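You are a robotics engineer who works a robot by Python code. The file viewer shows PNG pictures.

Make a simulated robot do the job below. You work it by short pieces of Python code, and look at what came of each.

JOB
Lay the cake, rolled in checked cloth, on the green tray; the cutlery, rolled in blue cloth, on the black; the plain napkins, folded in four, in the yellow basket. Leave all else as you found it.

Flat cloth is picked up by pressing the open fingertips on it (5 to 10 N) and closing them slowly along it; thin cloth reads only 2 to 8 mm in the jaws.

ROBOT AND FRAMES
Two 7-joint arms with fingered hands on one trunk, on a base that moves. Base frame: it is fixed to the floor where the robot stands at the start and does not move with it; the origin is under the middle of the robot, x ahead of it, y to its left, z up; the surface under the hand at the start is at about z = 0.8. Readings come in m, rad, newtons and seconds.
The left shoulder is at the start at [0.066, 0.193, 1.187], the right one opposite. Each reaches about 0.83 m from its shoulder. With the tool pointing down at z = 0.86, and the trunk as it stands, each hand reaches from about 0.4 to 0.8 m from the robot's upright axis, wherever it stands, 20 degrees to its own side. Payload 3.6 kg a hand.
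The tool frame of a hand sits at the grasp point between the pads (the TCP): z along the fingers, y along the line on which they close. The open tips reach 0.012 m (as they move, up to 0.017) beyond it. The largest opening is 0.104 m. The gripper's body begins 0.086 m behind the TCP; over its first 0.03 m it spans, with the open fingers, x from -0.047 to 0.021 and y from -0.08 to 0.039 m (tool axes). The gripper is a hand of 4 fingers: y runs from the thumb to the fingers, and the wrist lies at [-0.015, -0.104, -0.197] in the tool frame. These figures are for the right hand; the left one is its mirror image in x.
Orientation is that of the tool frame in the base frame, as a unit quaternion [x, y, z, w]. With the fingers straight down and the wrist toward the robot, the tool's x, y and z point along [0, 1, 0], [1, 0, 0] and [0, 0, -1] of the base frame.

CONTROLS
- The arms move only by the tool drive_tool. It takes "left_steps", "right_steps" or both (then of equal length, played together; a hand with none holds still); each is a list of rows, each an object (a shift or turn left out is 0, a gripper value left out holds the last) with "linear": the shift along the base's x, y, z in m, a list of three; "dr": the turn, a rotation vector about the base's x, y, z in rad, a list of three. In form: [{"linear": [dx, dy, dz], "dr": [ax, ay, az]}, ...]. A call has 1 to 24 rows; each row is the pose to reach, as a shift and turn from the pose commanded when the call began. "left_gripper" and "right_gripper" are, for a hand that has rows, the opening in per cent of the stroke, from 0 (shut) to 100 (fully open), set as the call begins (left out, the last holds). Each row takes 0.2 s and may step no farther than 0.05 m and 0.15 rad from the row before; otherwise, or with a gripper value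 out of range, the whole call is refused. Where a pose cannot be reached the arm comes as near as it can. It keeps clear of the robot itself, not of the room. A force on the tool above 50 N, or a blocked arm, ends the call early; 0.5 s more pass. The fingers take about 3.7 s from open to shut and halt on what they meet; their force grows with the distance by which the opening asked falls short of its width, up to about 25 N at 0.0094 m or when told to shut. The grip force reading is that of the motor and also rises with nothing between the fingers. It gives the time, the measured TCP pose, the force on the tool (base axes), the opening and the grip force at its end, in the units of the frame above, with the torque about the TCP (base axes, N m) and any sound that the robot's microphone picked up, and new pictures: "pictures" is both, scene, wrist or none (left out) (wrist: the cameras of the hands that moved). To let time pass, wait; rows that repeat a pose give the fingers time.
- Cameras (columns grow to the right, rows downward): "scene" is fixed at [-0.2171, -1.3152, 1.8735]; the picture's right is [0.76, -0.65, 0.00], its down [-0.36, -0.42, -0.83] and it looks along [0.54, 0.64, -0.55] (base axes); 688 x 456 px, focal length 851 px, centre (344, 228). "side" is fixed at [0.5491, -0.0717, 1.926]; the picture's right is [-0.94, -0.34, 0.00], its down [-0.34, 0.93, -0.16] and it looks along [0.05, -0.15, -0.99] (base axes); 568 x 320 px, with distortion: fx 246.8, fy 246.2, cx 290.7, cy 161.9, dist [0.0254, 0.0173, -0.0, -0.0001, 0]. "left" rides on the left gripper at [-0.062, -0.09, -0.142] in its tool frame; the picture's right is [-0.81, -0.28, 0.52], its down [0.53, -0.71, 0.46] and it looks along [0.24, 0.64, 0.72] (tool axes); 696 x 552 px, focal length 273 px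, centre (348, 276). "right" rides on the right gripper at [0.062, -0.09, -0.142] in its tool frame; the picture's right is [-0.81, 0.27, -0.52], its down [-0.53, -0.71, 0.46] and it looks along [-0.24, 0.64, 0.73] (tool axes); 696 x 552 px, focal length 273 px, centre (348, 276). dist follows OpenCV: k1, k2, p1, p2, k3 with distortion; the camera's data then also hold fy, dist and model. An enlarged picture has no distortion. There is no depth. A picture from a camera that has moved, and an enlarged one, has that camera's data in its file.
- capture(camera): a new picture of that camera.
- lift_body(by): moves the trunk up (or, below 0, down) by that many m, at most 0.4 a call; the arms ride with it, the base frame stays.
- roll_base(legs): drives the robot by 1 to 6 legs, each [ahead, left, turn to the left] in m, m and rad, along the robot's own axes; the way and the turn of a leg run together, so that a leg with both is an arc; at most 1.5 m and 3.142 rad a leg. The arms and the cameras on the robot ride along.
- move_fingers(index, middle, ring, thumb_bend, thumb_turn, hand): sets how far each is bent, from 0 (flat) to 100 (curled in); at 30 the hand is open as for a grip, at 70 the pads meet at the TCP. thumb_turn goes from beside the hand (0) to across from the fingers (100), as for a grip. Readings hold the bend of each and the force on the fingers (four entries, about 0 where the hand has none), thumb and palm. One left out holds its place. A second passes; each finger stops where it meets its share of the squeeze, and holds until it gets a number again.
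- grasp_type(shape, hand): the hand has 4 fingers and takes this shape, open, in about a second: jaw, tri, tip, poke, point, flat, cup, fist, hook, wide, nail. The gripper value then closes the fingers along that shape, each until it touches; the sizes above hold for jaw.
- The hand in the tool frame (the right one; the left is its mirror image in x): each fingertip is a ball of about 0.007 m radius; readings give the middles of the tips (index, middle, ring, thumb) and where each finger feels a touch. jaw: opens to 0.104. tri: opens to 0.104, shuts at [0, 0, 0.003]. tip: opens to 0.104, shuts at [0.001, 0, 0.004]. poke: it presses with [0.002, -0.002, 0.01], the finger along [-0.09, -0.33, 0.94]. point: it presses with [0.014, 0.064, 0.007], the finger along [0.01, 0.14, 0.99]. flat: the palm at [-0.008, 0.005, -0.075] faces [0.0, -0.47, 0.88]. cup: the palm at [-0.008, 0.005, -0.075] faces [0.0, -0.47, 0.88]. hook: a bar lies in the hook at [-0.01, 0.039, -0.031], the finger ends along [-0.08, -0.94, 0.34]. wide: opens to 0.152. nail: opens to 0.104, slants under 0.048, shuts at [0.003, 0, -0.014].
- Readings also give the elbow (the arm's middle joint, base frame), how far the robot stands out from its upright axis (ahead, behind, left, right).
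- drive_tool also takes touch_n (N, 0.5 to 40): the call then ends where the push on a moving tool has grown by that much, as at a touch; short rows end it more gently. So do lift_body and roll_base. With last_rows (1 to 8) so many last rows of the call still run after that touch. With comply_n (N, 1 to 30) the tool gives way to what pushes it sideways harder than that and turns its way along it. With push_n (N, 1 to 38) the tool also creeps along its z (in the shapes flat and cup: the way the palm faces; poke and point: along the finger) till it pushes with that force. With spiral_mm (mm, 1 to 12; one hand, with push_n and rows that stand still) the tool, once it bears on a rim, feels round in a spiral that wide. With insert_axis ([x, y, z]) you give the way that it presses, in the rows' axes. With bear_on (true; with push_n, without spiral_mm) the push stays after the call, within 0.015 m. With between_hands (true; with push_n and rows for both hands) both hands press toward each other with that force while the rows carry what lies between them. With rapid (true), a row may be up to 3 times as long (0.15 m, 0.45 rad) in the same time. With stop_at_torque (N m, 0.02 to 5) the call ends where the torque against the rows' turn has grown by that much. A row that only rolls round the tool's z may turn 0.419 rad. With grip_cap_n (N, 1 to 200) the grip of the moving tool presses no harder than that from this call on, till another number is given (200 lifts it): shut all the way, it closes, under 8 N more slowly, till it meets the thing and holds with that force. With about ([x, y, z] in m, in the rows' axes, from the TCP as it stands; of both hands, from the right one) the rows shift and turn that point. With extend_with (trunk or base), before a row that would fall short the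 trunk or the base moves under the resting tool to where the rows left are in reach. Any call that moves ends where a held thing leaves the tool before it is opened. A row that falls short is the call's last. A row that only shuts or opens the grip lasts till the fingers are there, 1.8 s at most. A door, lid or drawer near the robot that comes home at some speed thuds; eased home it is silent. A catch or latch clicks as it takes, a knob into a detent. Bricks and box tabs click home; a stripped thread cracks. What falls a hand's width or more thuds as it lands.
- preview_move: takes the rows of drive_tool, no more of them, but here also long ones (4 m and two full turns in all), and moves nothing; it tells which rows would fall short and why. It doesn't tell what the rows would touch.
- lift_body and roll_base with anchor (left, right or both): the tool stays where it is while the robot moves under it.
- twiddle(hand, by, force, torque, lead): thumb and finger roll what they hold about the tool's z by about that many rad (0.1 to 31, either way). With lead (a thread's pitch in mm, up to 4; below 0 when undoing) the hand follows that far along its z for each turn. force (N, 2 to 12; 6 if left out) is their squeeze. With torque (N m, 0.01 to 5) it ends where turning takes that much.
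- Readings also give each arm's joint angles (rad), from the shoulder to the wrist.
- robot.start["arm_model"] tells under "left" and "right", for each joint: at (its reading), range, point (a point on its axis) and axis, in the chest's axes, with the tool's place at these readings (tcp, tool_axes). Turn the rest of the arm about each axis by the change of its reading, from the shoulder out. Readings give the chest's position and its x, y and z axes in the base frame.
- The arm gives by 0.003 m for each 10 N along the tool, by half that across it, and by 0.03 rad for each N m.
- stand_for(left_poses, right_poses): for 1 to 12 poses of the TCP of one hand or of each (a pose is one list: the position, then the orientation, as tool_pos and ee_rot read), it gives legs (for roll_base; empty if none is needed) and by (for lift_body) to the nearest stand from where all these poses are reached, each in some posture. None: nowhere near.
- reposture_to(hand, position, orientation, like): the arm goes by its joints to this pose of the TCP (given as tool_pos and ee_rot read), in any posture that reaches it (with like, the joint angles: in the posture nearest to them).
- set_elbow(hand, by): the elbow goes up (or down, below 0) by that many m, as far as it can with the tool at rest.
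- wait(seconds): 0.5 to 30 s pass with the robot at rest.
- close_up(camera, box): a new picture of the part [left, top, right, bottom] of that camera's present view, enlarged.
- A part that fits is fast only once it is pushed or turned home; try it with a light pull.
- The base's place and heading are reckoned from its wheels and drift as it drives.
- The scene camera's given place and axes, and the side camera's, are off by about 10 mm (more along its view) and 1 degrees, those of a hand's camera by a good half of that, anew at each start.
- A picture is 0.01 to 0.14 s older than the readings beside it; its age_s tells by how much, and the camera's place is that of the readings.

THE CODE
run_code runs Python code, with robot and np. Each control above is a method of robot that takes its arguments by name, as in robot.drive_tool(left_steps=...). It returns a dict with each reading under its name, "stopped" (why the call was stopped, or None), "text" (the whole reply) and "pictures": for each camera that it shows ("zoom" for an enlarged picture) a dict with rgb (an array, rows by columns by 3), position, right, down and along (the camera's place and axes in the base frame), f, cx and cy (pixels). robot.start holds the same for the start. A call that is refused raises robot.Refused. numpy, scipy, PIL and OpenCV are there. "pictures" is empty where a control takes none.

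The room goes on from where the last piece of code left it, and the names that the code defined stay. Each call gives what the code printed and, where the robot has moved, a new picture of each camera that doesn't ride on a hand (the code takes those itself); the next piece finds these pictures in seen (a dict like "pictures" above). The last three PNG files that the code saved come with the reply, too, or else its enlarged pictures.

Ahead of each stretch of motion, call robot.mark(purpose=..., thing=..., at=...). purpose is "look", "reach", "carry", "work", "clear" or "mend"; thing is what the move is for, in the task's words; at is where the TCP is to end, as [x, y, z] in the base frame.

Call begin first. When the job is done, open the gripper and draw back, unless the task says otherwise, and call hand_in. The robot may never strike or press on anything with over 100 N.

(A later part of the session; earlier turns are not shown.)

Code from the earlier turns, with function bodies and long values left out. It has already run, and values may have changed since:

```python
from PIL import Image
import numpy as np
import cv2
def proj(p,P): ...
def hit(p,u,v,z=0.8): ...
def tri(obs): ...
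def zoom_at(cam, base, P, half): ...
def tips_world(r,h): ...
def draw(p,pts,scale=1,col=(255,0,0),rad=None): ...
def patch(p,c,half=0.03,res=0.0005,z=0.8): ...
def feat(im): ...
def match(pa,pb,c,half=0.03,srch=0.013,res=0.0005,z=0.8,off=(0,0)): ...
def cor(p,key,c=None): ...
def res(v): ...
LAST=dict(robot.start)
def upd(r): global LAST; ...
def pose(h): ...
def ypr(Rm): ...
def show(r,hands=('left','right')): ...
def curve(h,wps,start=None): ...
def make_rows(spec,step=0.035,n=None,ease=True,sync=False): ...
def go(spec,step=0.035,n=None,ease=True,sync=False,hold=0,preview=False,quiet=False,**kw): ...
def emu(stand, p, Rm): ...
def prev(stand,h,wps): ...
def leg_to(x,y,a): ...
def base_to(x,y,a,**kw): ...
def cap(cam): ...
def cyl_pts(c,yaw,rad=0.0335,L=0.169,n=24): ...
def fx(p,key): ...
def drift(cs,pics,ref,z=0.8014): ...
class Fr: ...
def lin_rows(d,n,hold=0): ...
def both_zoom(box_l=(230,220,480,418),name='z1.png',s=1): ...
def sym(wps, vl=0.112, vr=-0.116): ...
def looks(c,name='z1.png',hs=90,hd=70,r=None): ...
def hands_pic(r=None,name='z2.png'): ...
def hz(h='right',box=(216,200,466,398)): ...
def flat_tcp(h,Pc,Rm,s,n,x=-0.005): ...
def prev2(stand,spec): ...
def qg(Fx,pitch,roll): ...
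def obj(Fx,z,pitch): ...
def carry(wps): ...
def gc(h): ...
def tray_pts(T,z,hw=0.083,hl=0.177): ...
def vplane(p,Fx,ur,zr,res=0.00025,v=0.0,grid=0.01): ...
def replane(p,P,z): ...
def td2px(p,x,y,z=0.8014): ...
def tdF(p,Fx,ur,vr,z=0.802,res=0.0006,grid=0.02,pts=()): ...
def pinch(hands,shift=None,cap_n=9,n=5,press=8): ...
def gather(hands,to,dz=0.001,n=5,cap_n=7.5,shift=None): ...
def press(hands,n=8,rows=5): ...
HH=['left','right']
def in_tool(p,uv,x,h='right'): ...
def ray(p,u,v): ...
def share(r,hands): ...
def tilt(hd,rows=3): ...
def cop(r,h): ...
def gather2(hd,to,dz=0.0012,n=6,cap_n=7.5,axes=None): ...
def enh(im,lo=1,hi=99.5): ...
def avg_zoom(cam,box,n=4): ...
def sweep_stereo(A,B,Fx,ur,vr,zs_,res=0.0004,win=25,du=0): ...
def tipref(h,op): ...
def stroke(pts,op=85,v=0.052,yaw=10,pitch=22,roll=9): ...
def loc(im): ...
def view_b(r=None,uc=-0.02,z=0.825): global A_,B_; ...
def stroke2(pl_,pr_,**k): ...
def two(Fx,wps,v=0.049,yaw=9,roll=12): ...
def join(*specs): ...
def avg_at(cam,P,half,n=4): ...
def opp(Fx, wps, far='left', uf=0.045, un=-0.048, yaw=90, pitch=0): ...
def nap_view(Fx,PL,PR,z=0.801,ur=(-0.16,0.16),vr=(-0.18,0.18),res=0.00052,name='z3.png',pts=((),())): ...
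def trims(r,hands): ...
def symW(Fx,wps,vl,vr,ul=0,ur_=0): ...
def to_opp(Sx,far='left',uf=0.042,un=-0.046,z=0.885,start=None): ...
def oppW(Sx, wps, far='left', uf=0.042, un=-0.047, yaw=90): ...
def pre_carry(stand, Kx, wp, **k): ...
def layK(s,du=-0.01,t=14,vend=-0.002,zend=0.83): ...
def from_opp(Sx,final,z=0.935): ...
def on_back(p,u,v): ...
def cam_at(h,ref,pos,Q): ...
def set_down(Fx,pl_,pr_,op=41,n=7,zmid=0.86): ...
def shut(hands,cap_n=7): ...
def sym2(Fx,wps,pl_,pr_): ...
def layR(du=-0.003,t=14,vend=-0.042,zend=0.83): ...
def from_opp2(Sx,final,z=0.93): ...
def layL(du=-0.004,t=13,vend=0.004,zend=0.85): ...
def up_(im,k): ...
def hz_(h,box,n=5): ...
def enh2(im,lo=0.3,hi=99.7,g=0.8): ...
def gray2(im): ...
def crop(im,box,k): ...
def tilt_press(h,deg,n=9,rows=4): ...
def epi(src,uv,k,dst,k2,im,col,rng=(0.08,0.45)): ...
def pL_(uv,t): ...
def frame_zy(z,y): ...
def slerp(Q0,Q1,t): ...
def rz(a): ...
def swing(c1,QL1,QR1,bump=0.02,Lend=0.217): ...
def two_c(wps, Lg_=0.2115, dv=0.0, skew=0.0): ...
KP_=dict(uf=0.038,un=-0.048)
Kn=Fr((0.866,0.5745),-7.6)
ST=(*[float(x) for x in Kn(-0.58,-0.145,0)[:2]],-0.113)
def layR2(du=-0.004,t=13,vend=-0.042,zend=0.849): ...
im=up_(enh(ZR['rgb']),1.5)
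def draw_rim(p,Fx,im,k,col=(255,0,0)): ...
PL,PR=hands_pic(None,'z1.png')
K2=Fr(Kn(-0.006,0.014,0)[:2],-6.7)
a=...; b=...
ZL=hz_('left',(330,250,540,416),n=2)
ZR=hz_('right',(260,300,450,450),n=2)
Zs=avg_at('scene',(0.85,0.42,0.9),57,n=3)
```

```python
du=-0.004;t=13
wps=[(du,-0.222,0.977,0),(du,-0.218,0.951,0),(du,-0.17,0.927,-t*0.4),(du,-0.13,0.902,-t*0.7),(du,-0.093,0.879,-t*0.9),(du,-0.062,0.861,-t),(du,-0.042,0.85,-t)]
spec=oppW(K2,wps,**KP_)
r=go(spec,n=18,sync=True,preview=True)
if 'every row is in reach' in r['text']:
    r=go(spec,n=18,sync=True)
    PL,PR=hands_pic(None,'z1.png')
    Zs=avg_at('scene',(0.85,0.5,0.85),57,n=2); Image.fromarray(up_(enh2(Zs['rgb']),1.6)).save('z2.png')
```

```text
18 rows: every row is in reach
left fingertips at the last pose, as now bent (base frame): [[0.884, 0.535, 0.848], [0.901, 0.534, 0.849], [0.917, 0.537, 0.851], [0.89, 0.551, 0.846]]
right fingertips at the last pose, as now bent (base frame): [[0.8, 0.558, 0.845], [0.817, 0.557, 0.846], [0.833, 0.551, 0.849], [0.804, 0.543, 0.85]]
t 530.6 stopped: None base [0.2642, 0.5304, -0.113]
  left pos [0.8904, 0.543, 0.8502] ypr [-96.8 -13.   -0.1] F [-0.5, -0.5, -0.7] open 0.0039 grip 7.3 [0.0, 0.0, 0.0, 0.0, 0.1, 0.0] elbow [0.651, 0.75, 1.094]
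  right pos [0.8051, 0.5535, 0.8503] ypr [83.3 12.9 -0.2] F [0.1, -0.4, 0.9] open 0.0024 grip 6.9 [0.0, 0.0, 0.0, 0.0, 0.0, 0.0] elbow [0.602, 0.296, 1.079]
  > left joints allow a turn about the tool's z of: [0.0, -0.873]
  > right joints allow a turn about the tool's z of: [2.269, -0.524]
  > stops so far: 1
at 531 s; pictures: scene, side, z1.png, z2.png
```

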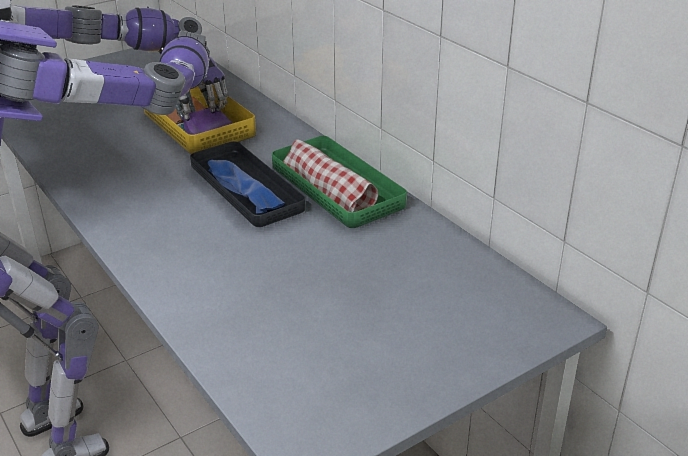

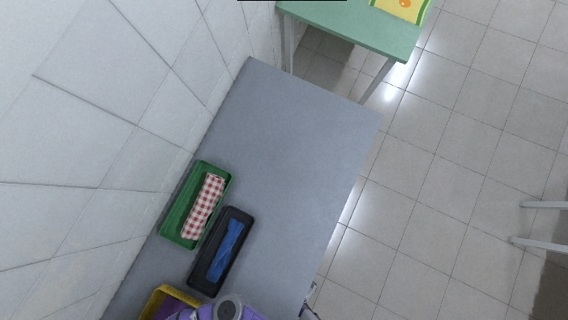

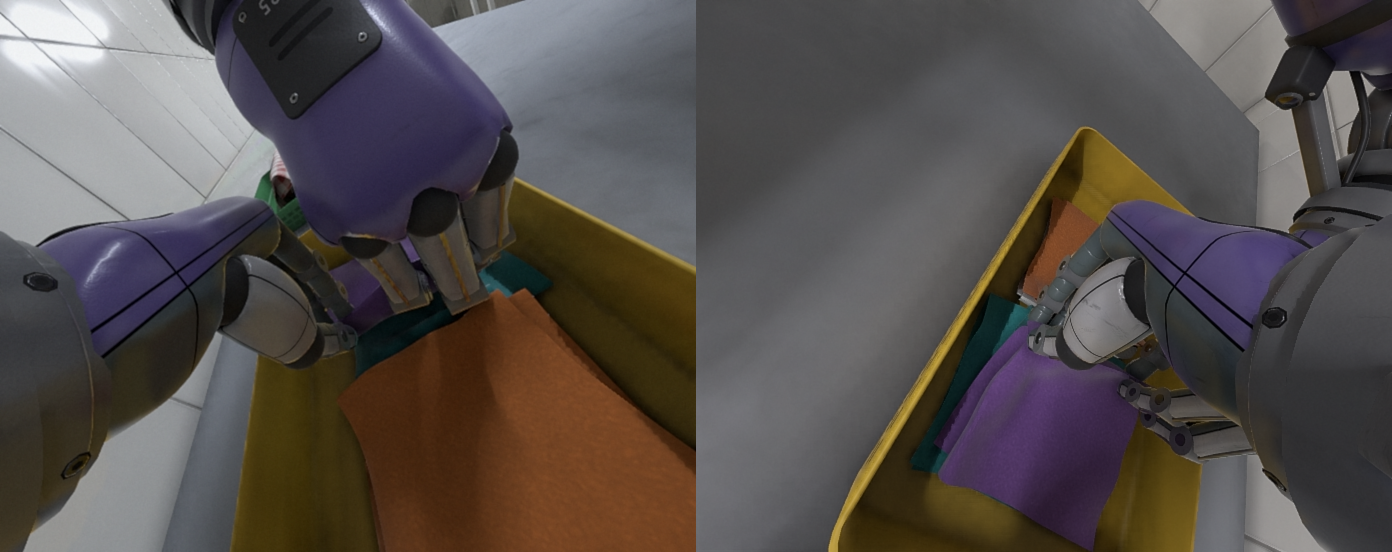

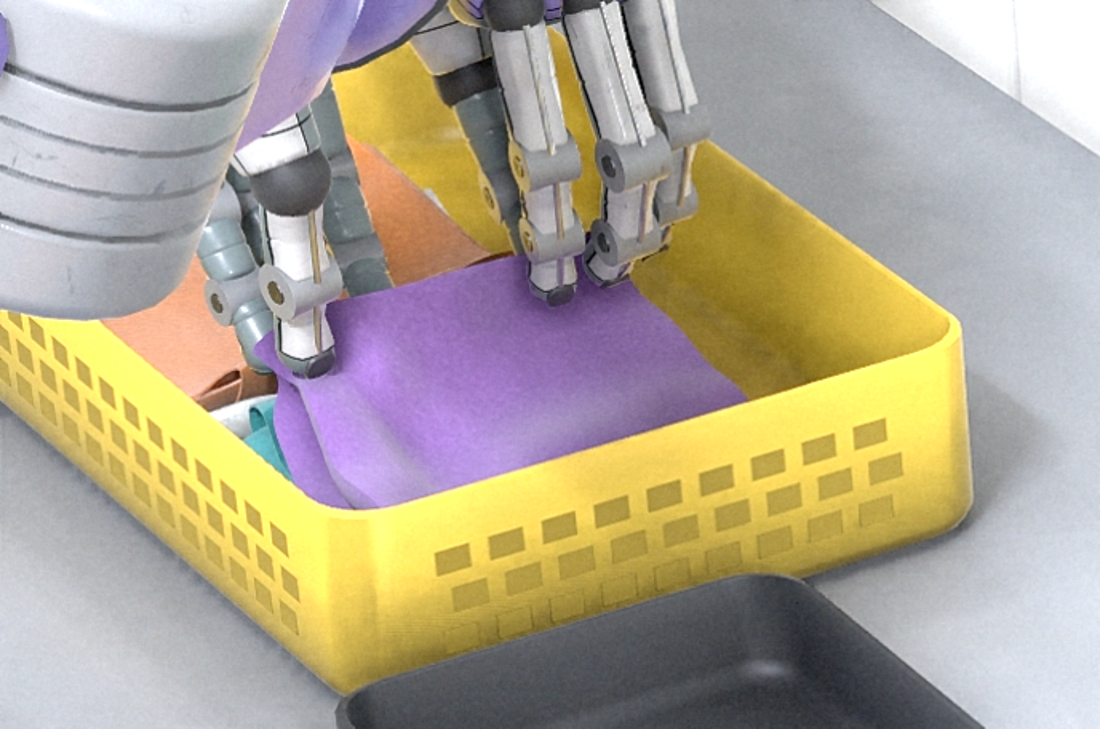

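```python
bx,by,ba=LAST['robot x, y, heading']; Bf=Fr((bx,by),np.degrees(ba))
fin={'left':(Bf(0.48,0.17,0.99),Bf.q(0,-8,0)),'right':(Bf(0.48,-0.17,0.99),Bf.q(0,-8,0))}
robot.mark(purpose='clear',thing='purple napkin',at=[float(x) for x in fin['right'][0]])
r=go(oppW(K2,[(du,-0.04,0.848,-12),(du,-0.036,0.855,-8)],**KP_),n=4,ease=False,left_gripper=30,right_gripper=30)
spec=from_opp2(K2,fin)
r=go(spec,n=16,sync=True,preview=True)
if 'every row is in reach' in r['text']:
    r=go(spec,n=16,sync=True,left_gripper=75,right_gripper=75)
PL,PR=hands_pic(None,'z1.png')
Zs=avg_at('scene',(0.85,0.58,0.83),60,n=3); Image.fromarray(up_(enh(Zs['rgb'],0.2,99),1.6)).save('z2.png')
```

```text
t 531.7 stopped: None base [0.2642, 0.5304, -0.113]
  left pos [0.8916, 0.5504, 0.8545] ypr [-96.4  -7.5   0.3] F [-0.2, -0.2, -0.9] open 0.0294 grip 0.1 [0.0, 0.0, 0.0, 0.0, 0.0, 0.0] elbow [0.653, 0.764, 1.106]
  right pos [0.806, 0.5596, 0.8553] ypr [83.5  8.6 -0.1] F [-0.2, 0.0, 0.5] open 0.0303 grip 0.0 [0.0, 0.0, 0.1, 0.0, 0.0, 0.0] elbow [0.601, 0.287, 1.077]
  > left joints allow a turn about the tool's z of: [0.0, -0.698]
  > right joints allow a turn about the tool's z of: [2.269, -0.524]
  > stops so far: 1
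16 rows: every row is in reach
left fingertips at the last pose, as now bent (base frame): [[0.782, 0.636, 0.99], [0.784, 0.653, 0.99], [0.786, 0.67, 0.994], [0.737, 0.647, 0.984]]
right fingertips at the last pose, as now bent (base frame): [[0.746, 0.31, 0.989], [0.744, 0.294, 0.989], [0.742, 0.277, 0.992], [0.699, 0.31, 0.983]]
t 535.4 stopped: None base [0.2642, 0.5304, -0.113]
  left pos [0.7604, 0.6445, 0.9906] ypr [-6.7 -8.2 -0.4] F [-0.2, -0.2, -0.7] open 0.0783 grip 0.1 [0.0, 0.0, 0.1, 0.0, 0.0, 0.0] elbow [0.559, 0.952, 1.218]
  right pos [0.7224, 0.3072, 0.9894] ypr [-6.6 -7.9  0.2] F [0.1, -0.1, 0.4] open 0.0798 grip 0.1 [0.1, 0.0, 0.1, 0.0, 0.1, 0.0] elbow [0.447, 0.062, 1.112]
  > left joints allow a turn about the tool's z of: [4.189, -1.571]
  > right joints allow a turn about the tool's z of: [1.571, -4.189]
  > stops so far: 1
at 535 s; pictures: scene, side, z1.png, z2.png
```

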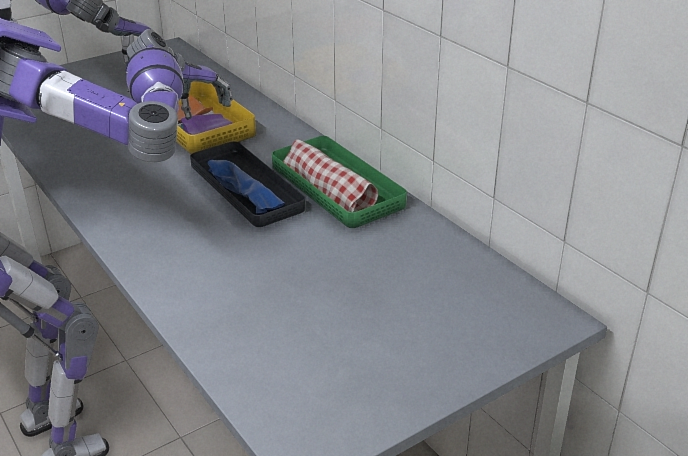

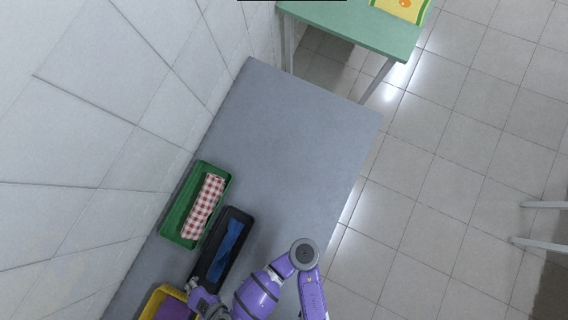

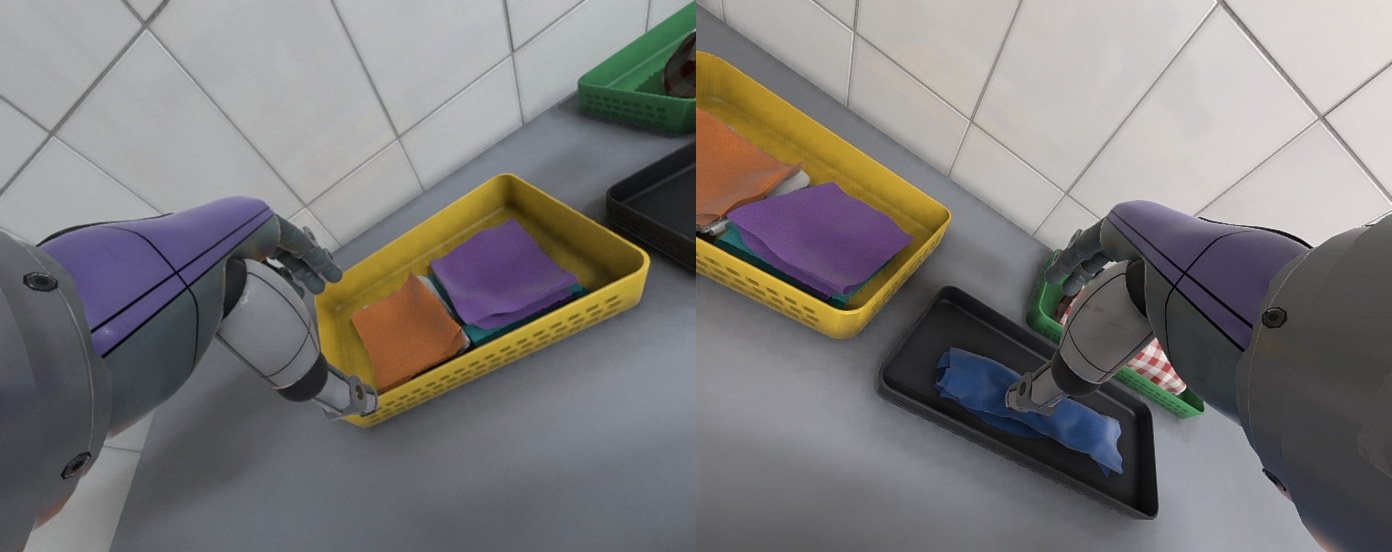

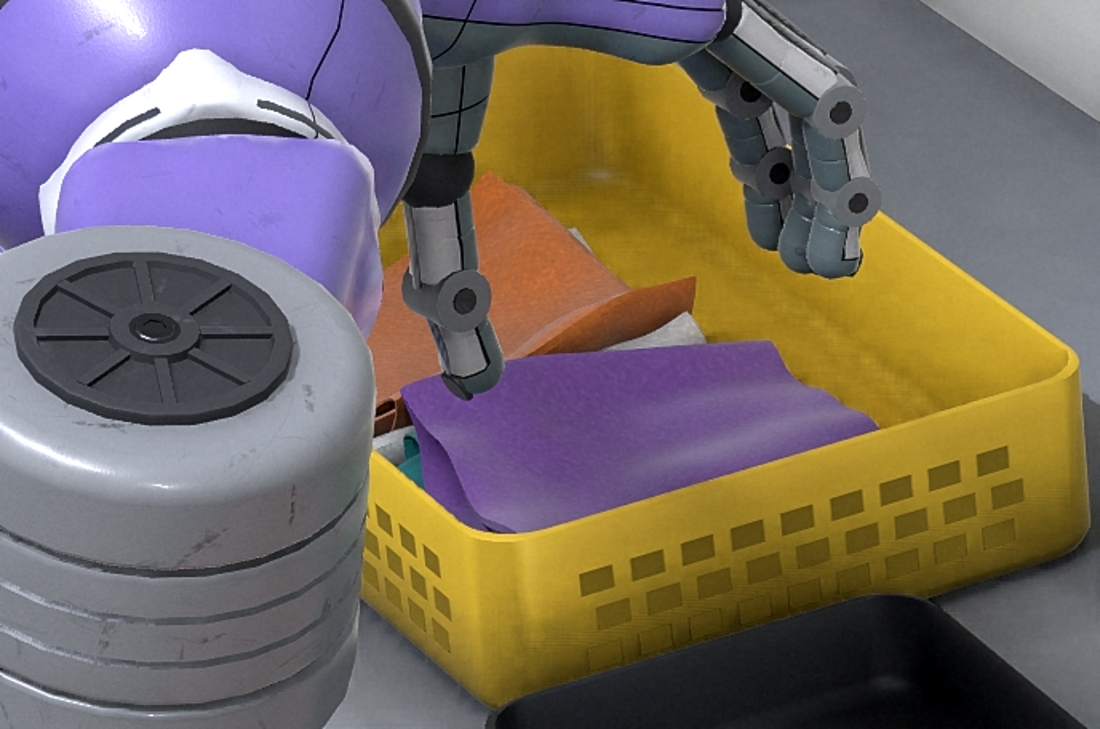

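```python
ZL=hz_('left',(330,160,660,422),n=3); ZR=hz_('right',(0,130,270,344),n=3); ZB=hz_('right',(200,300,480,522),n=3)
Image.fromarray(np.hstack([enh(ZL['rgb'],0.2,99.8),enh(ZR['rgb'],0.2,99.8)])).save('z1.png')
Zg=avg_at('scene',(0.90,0.07,0.84),70,n=3); Zd=avg_at('side',(0.84,0.14,0.83),80,n=3)
Image.fromarray(np.hstack([enh(Zg['rgb'],0.2,99.8),up_(enh(Zd['rgb'],0.2,99.8),456/Zd['rgb'].shape[0]+0.001)[:456]])).save('z2.png')
a=tdF(ZL,K2,(-0.12,0.12),(-0.2,0.16),z=0.828,res=0.0005)
Image.fromarray(np.hstack([enh(a),enh(ZB['rgb'],0.2,99.8)[:a.shape[0]]])).save('z3.png')
```

```text
at 535 s; pictures: z1.png, z2.png, z3.png
```

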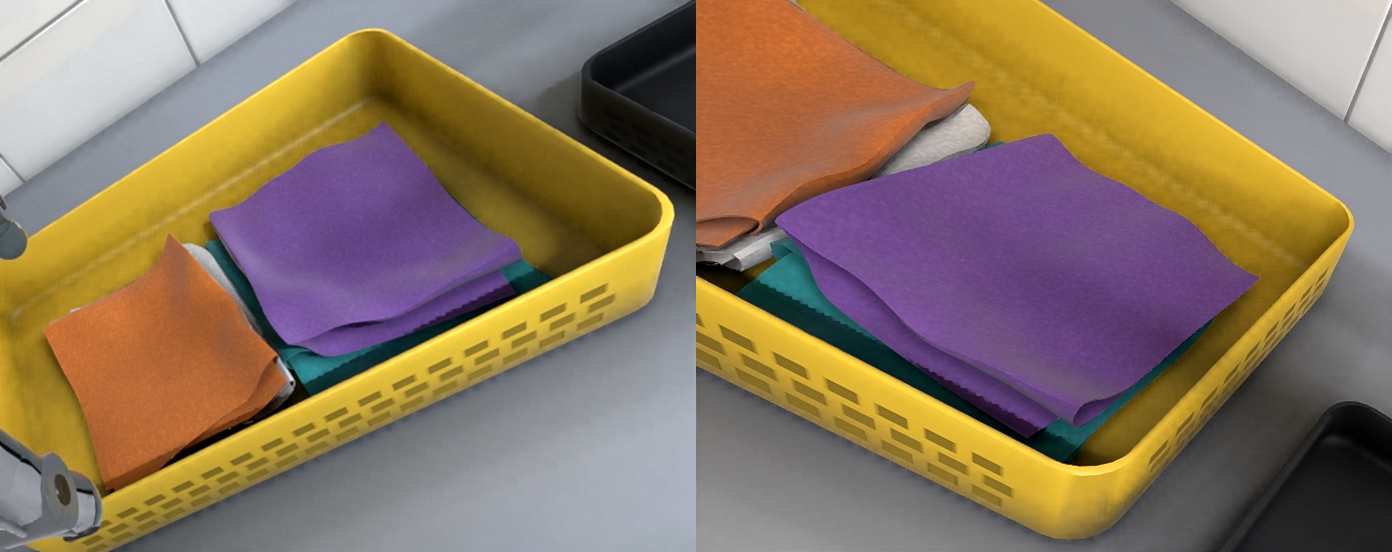

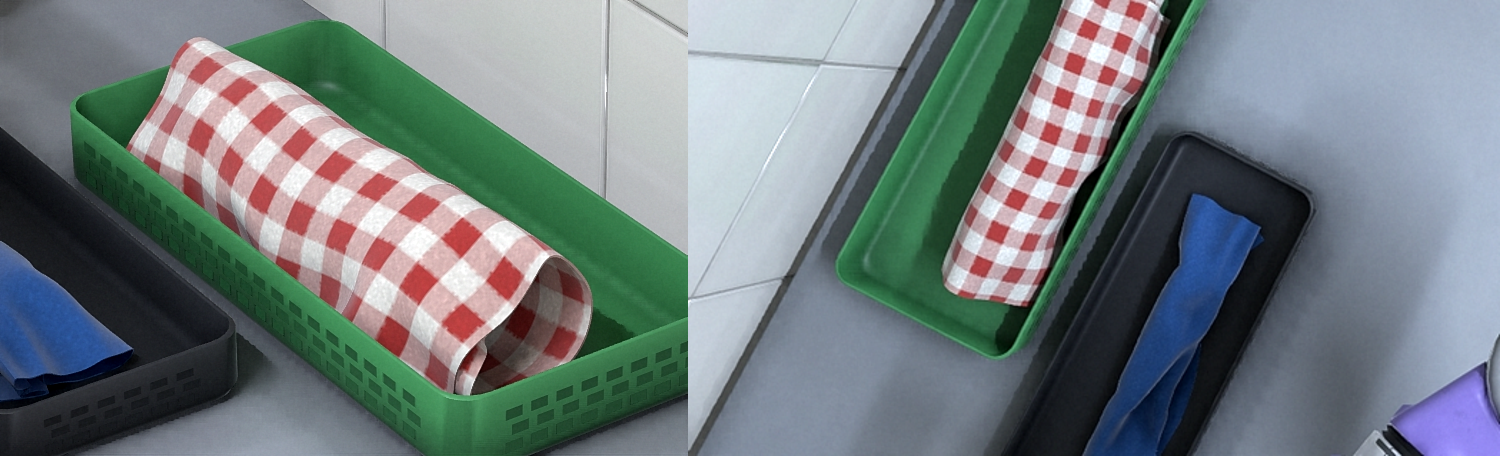

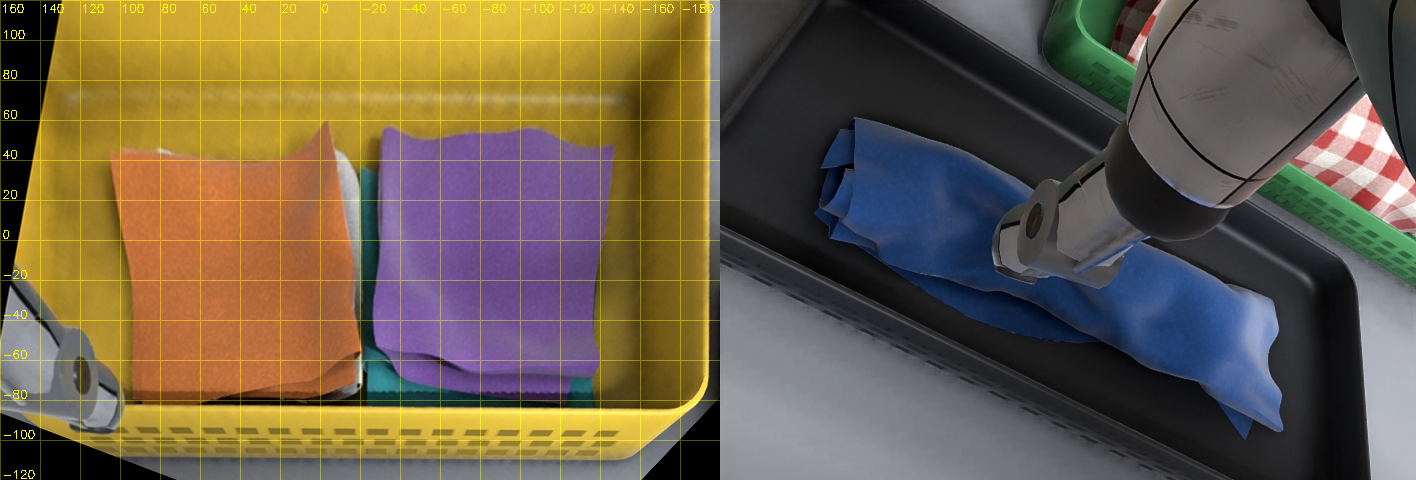

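```python
robot.mark(purpose='clear',thing='trays and basket',at=[float(x) for x in Bf(0.28,-0.17,0.99)])
r=upd(robot.roll_base(legs=[[-0.2,0,0]])); show(r)
Zs=avg_at('scene',(0.84,0.33,0.83),150,n=2); Image.fromarray(up_(enh(Zs['rgb'],0.2,99.5),1.6)).save('z1.png')
```

```text
t 537.3 stopped: None base [0.071, 0.5577, -0.112]
  left pos [0.5614, 0.6652, 0.9907] ypr [-7.  -8.1 -0.4] F [-0.2, -0.1, -0.7] open 0.0783 grip 0.1 [0.0, 0.1, 0.1, 0.1, 0.0, 0.0] elbow [0.362, 0.974, 1.218]
  right pos [0.5217, 0.3283, 0.9901] ypr [-6.7 -8.3  0.2] F [0.1, -0.2, 0.9] open 0.0798 grip 0.1 [0.1, 0.0, 0.1, 0.0, 0.1, 0.1] elbow [0.245, 0.084, 1.1119]
  > stops so far: 1
at 537 s; pictures: scene, side, z1.png
```

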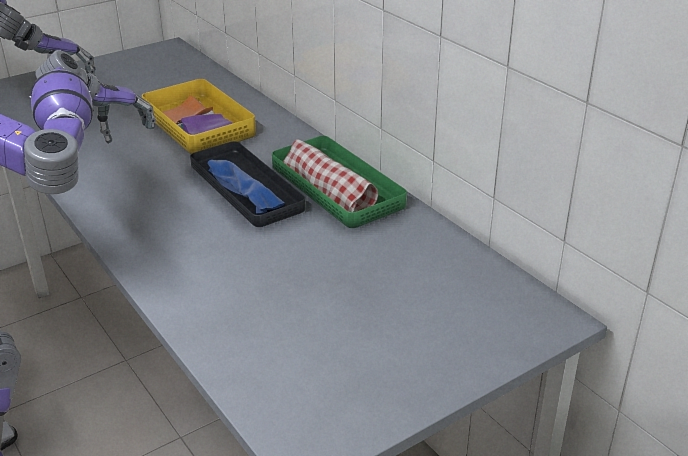

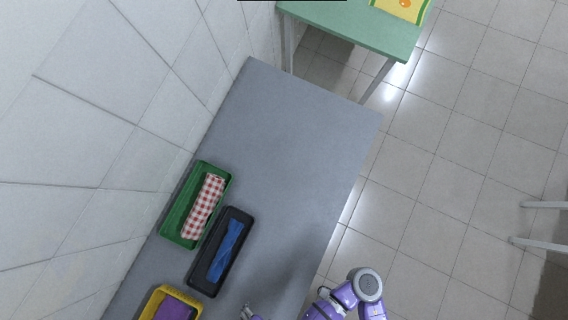

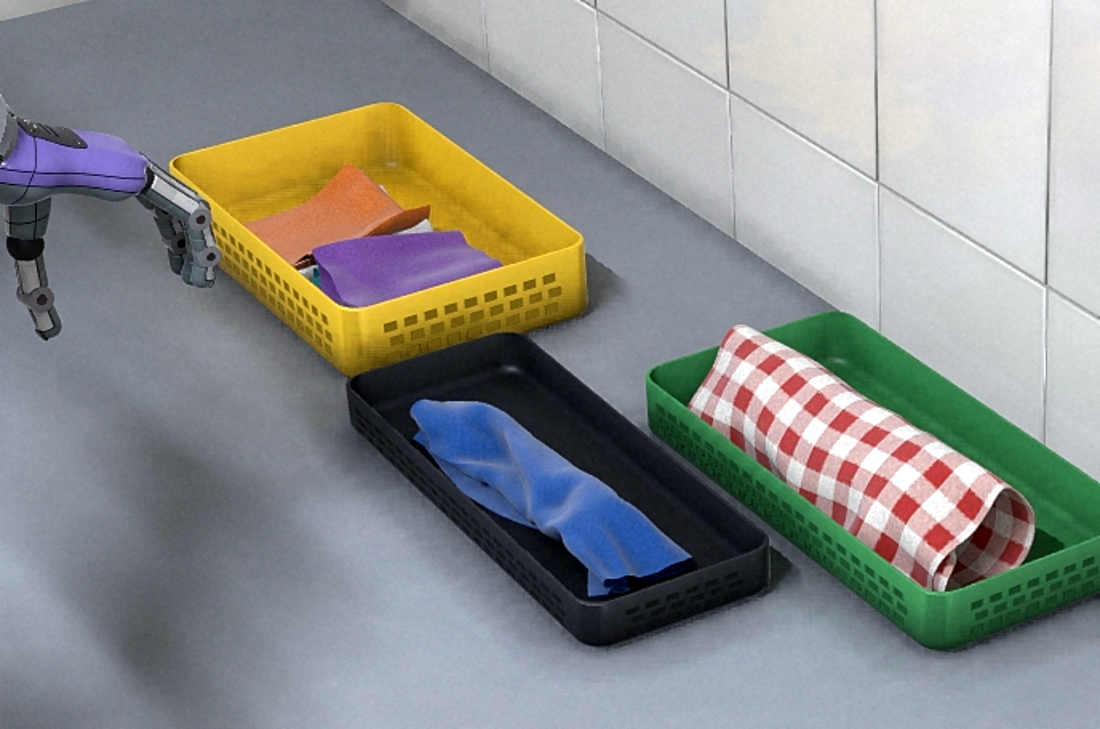

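Request:
hand_in()

```text
Handed in.
```

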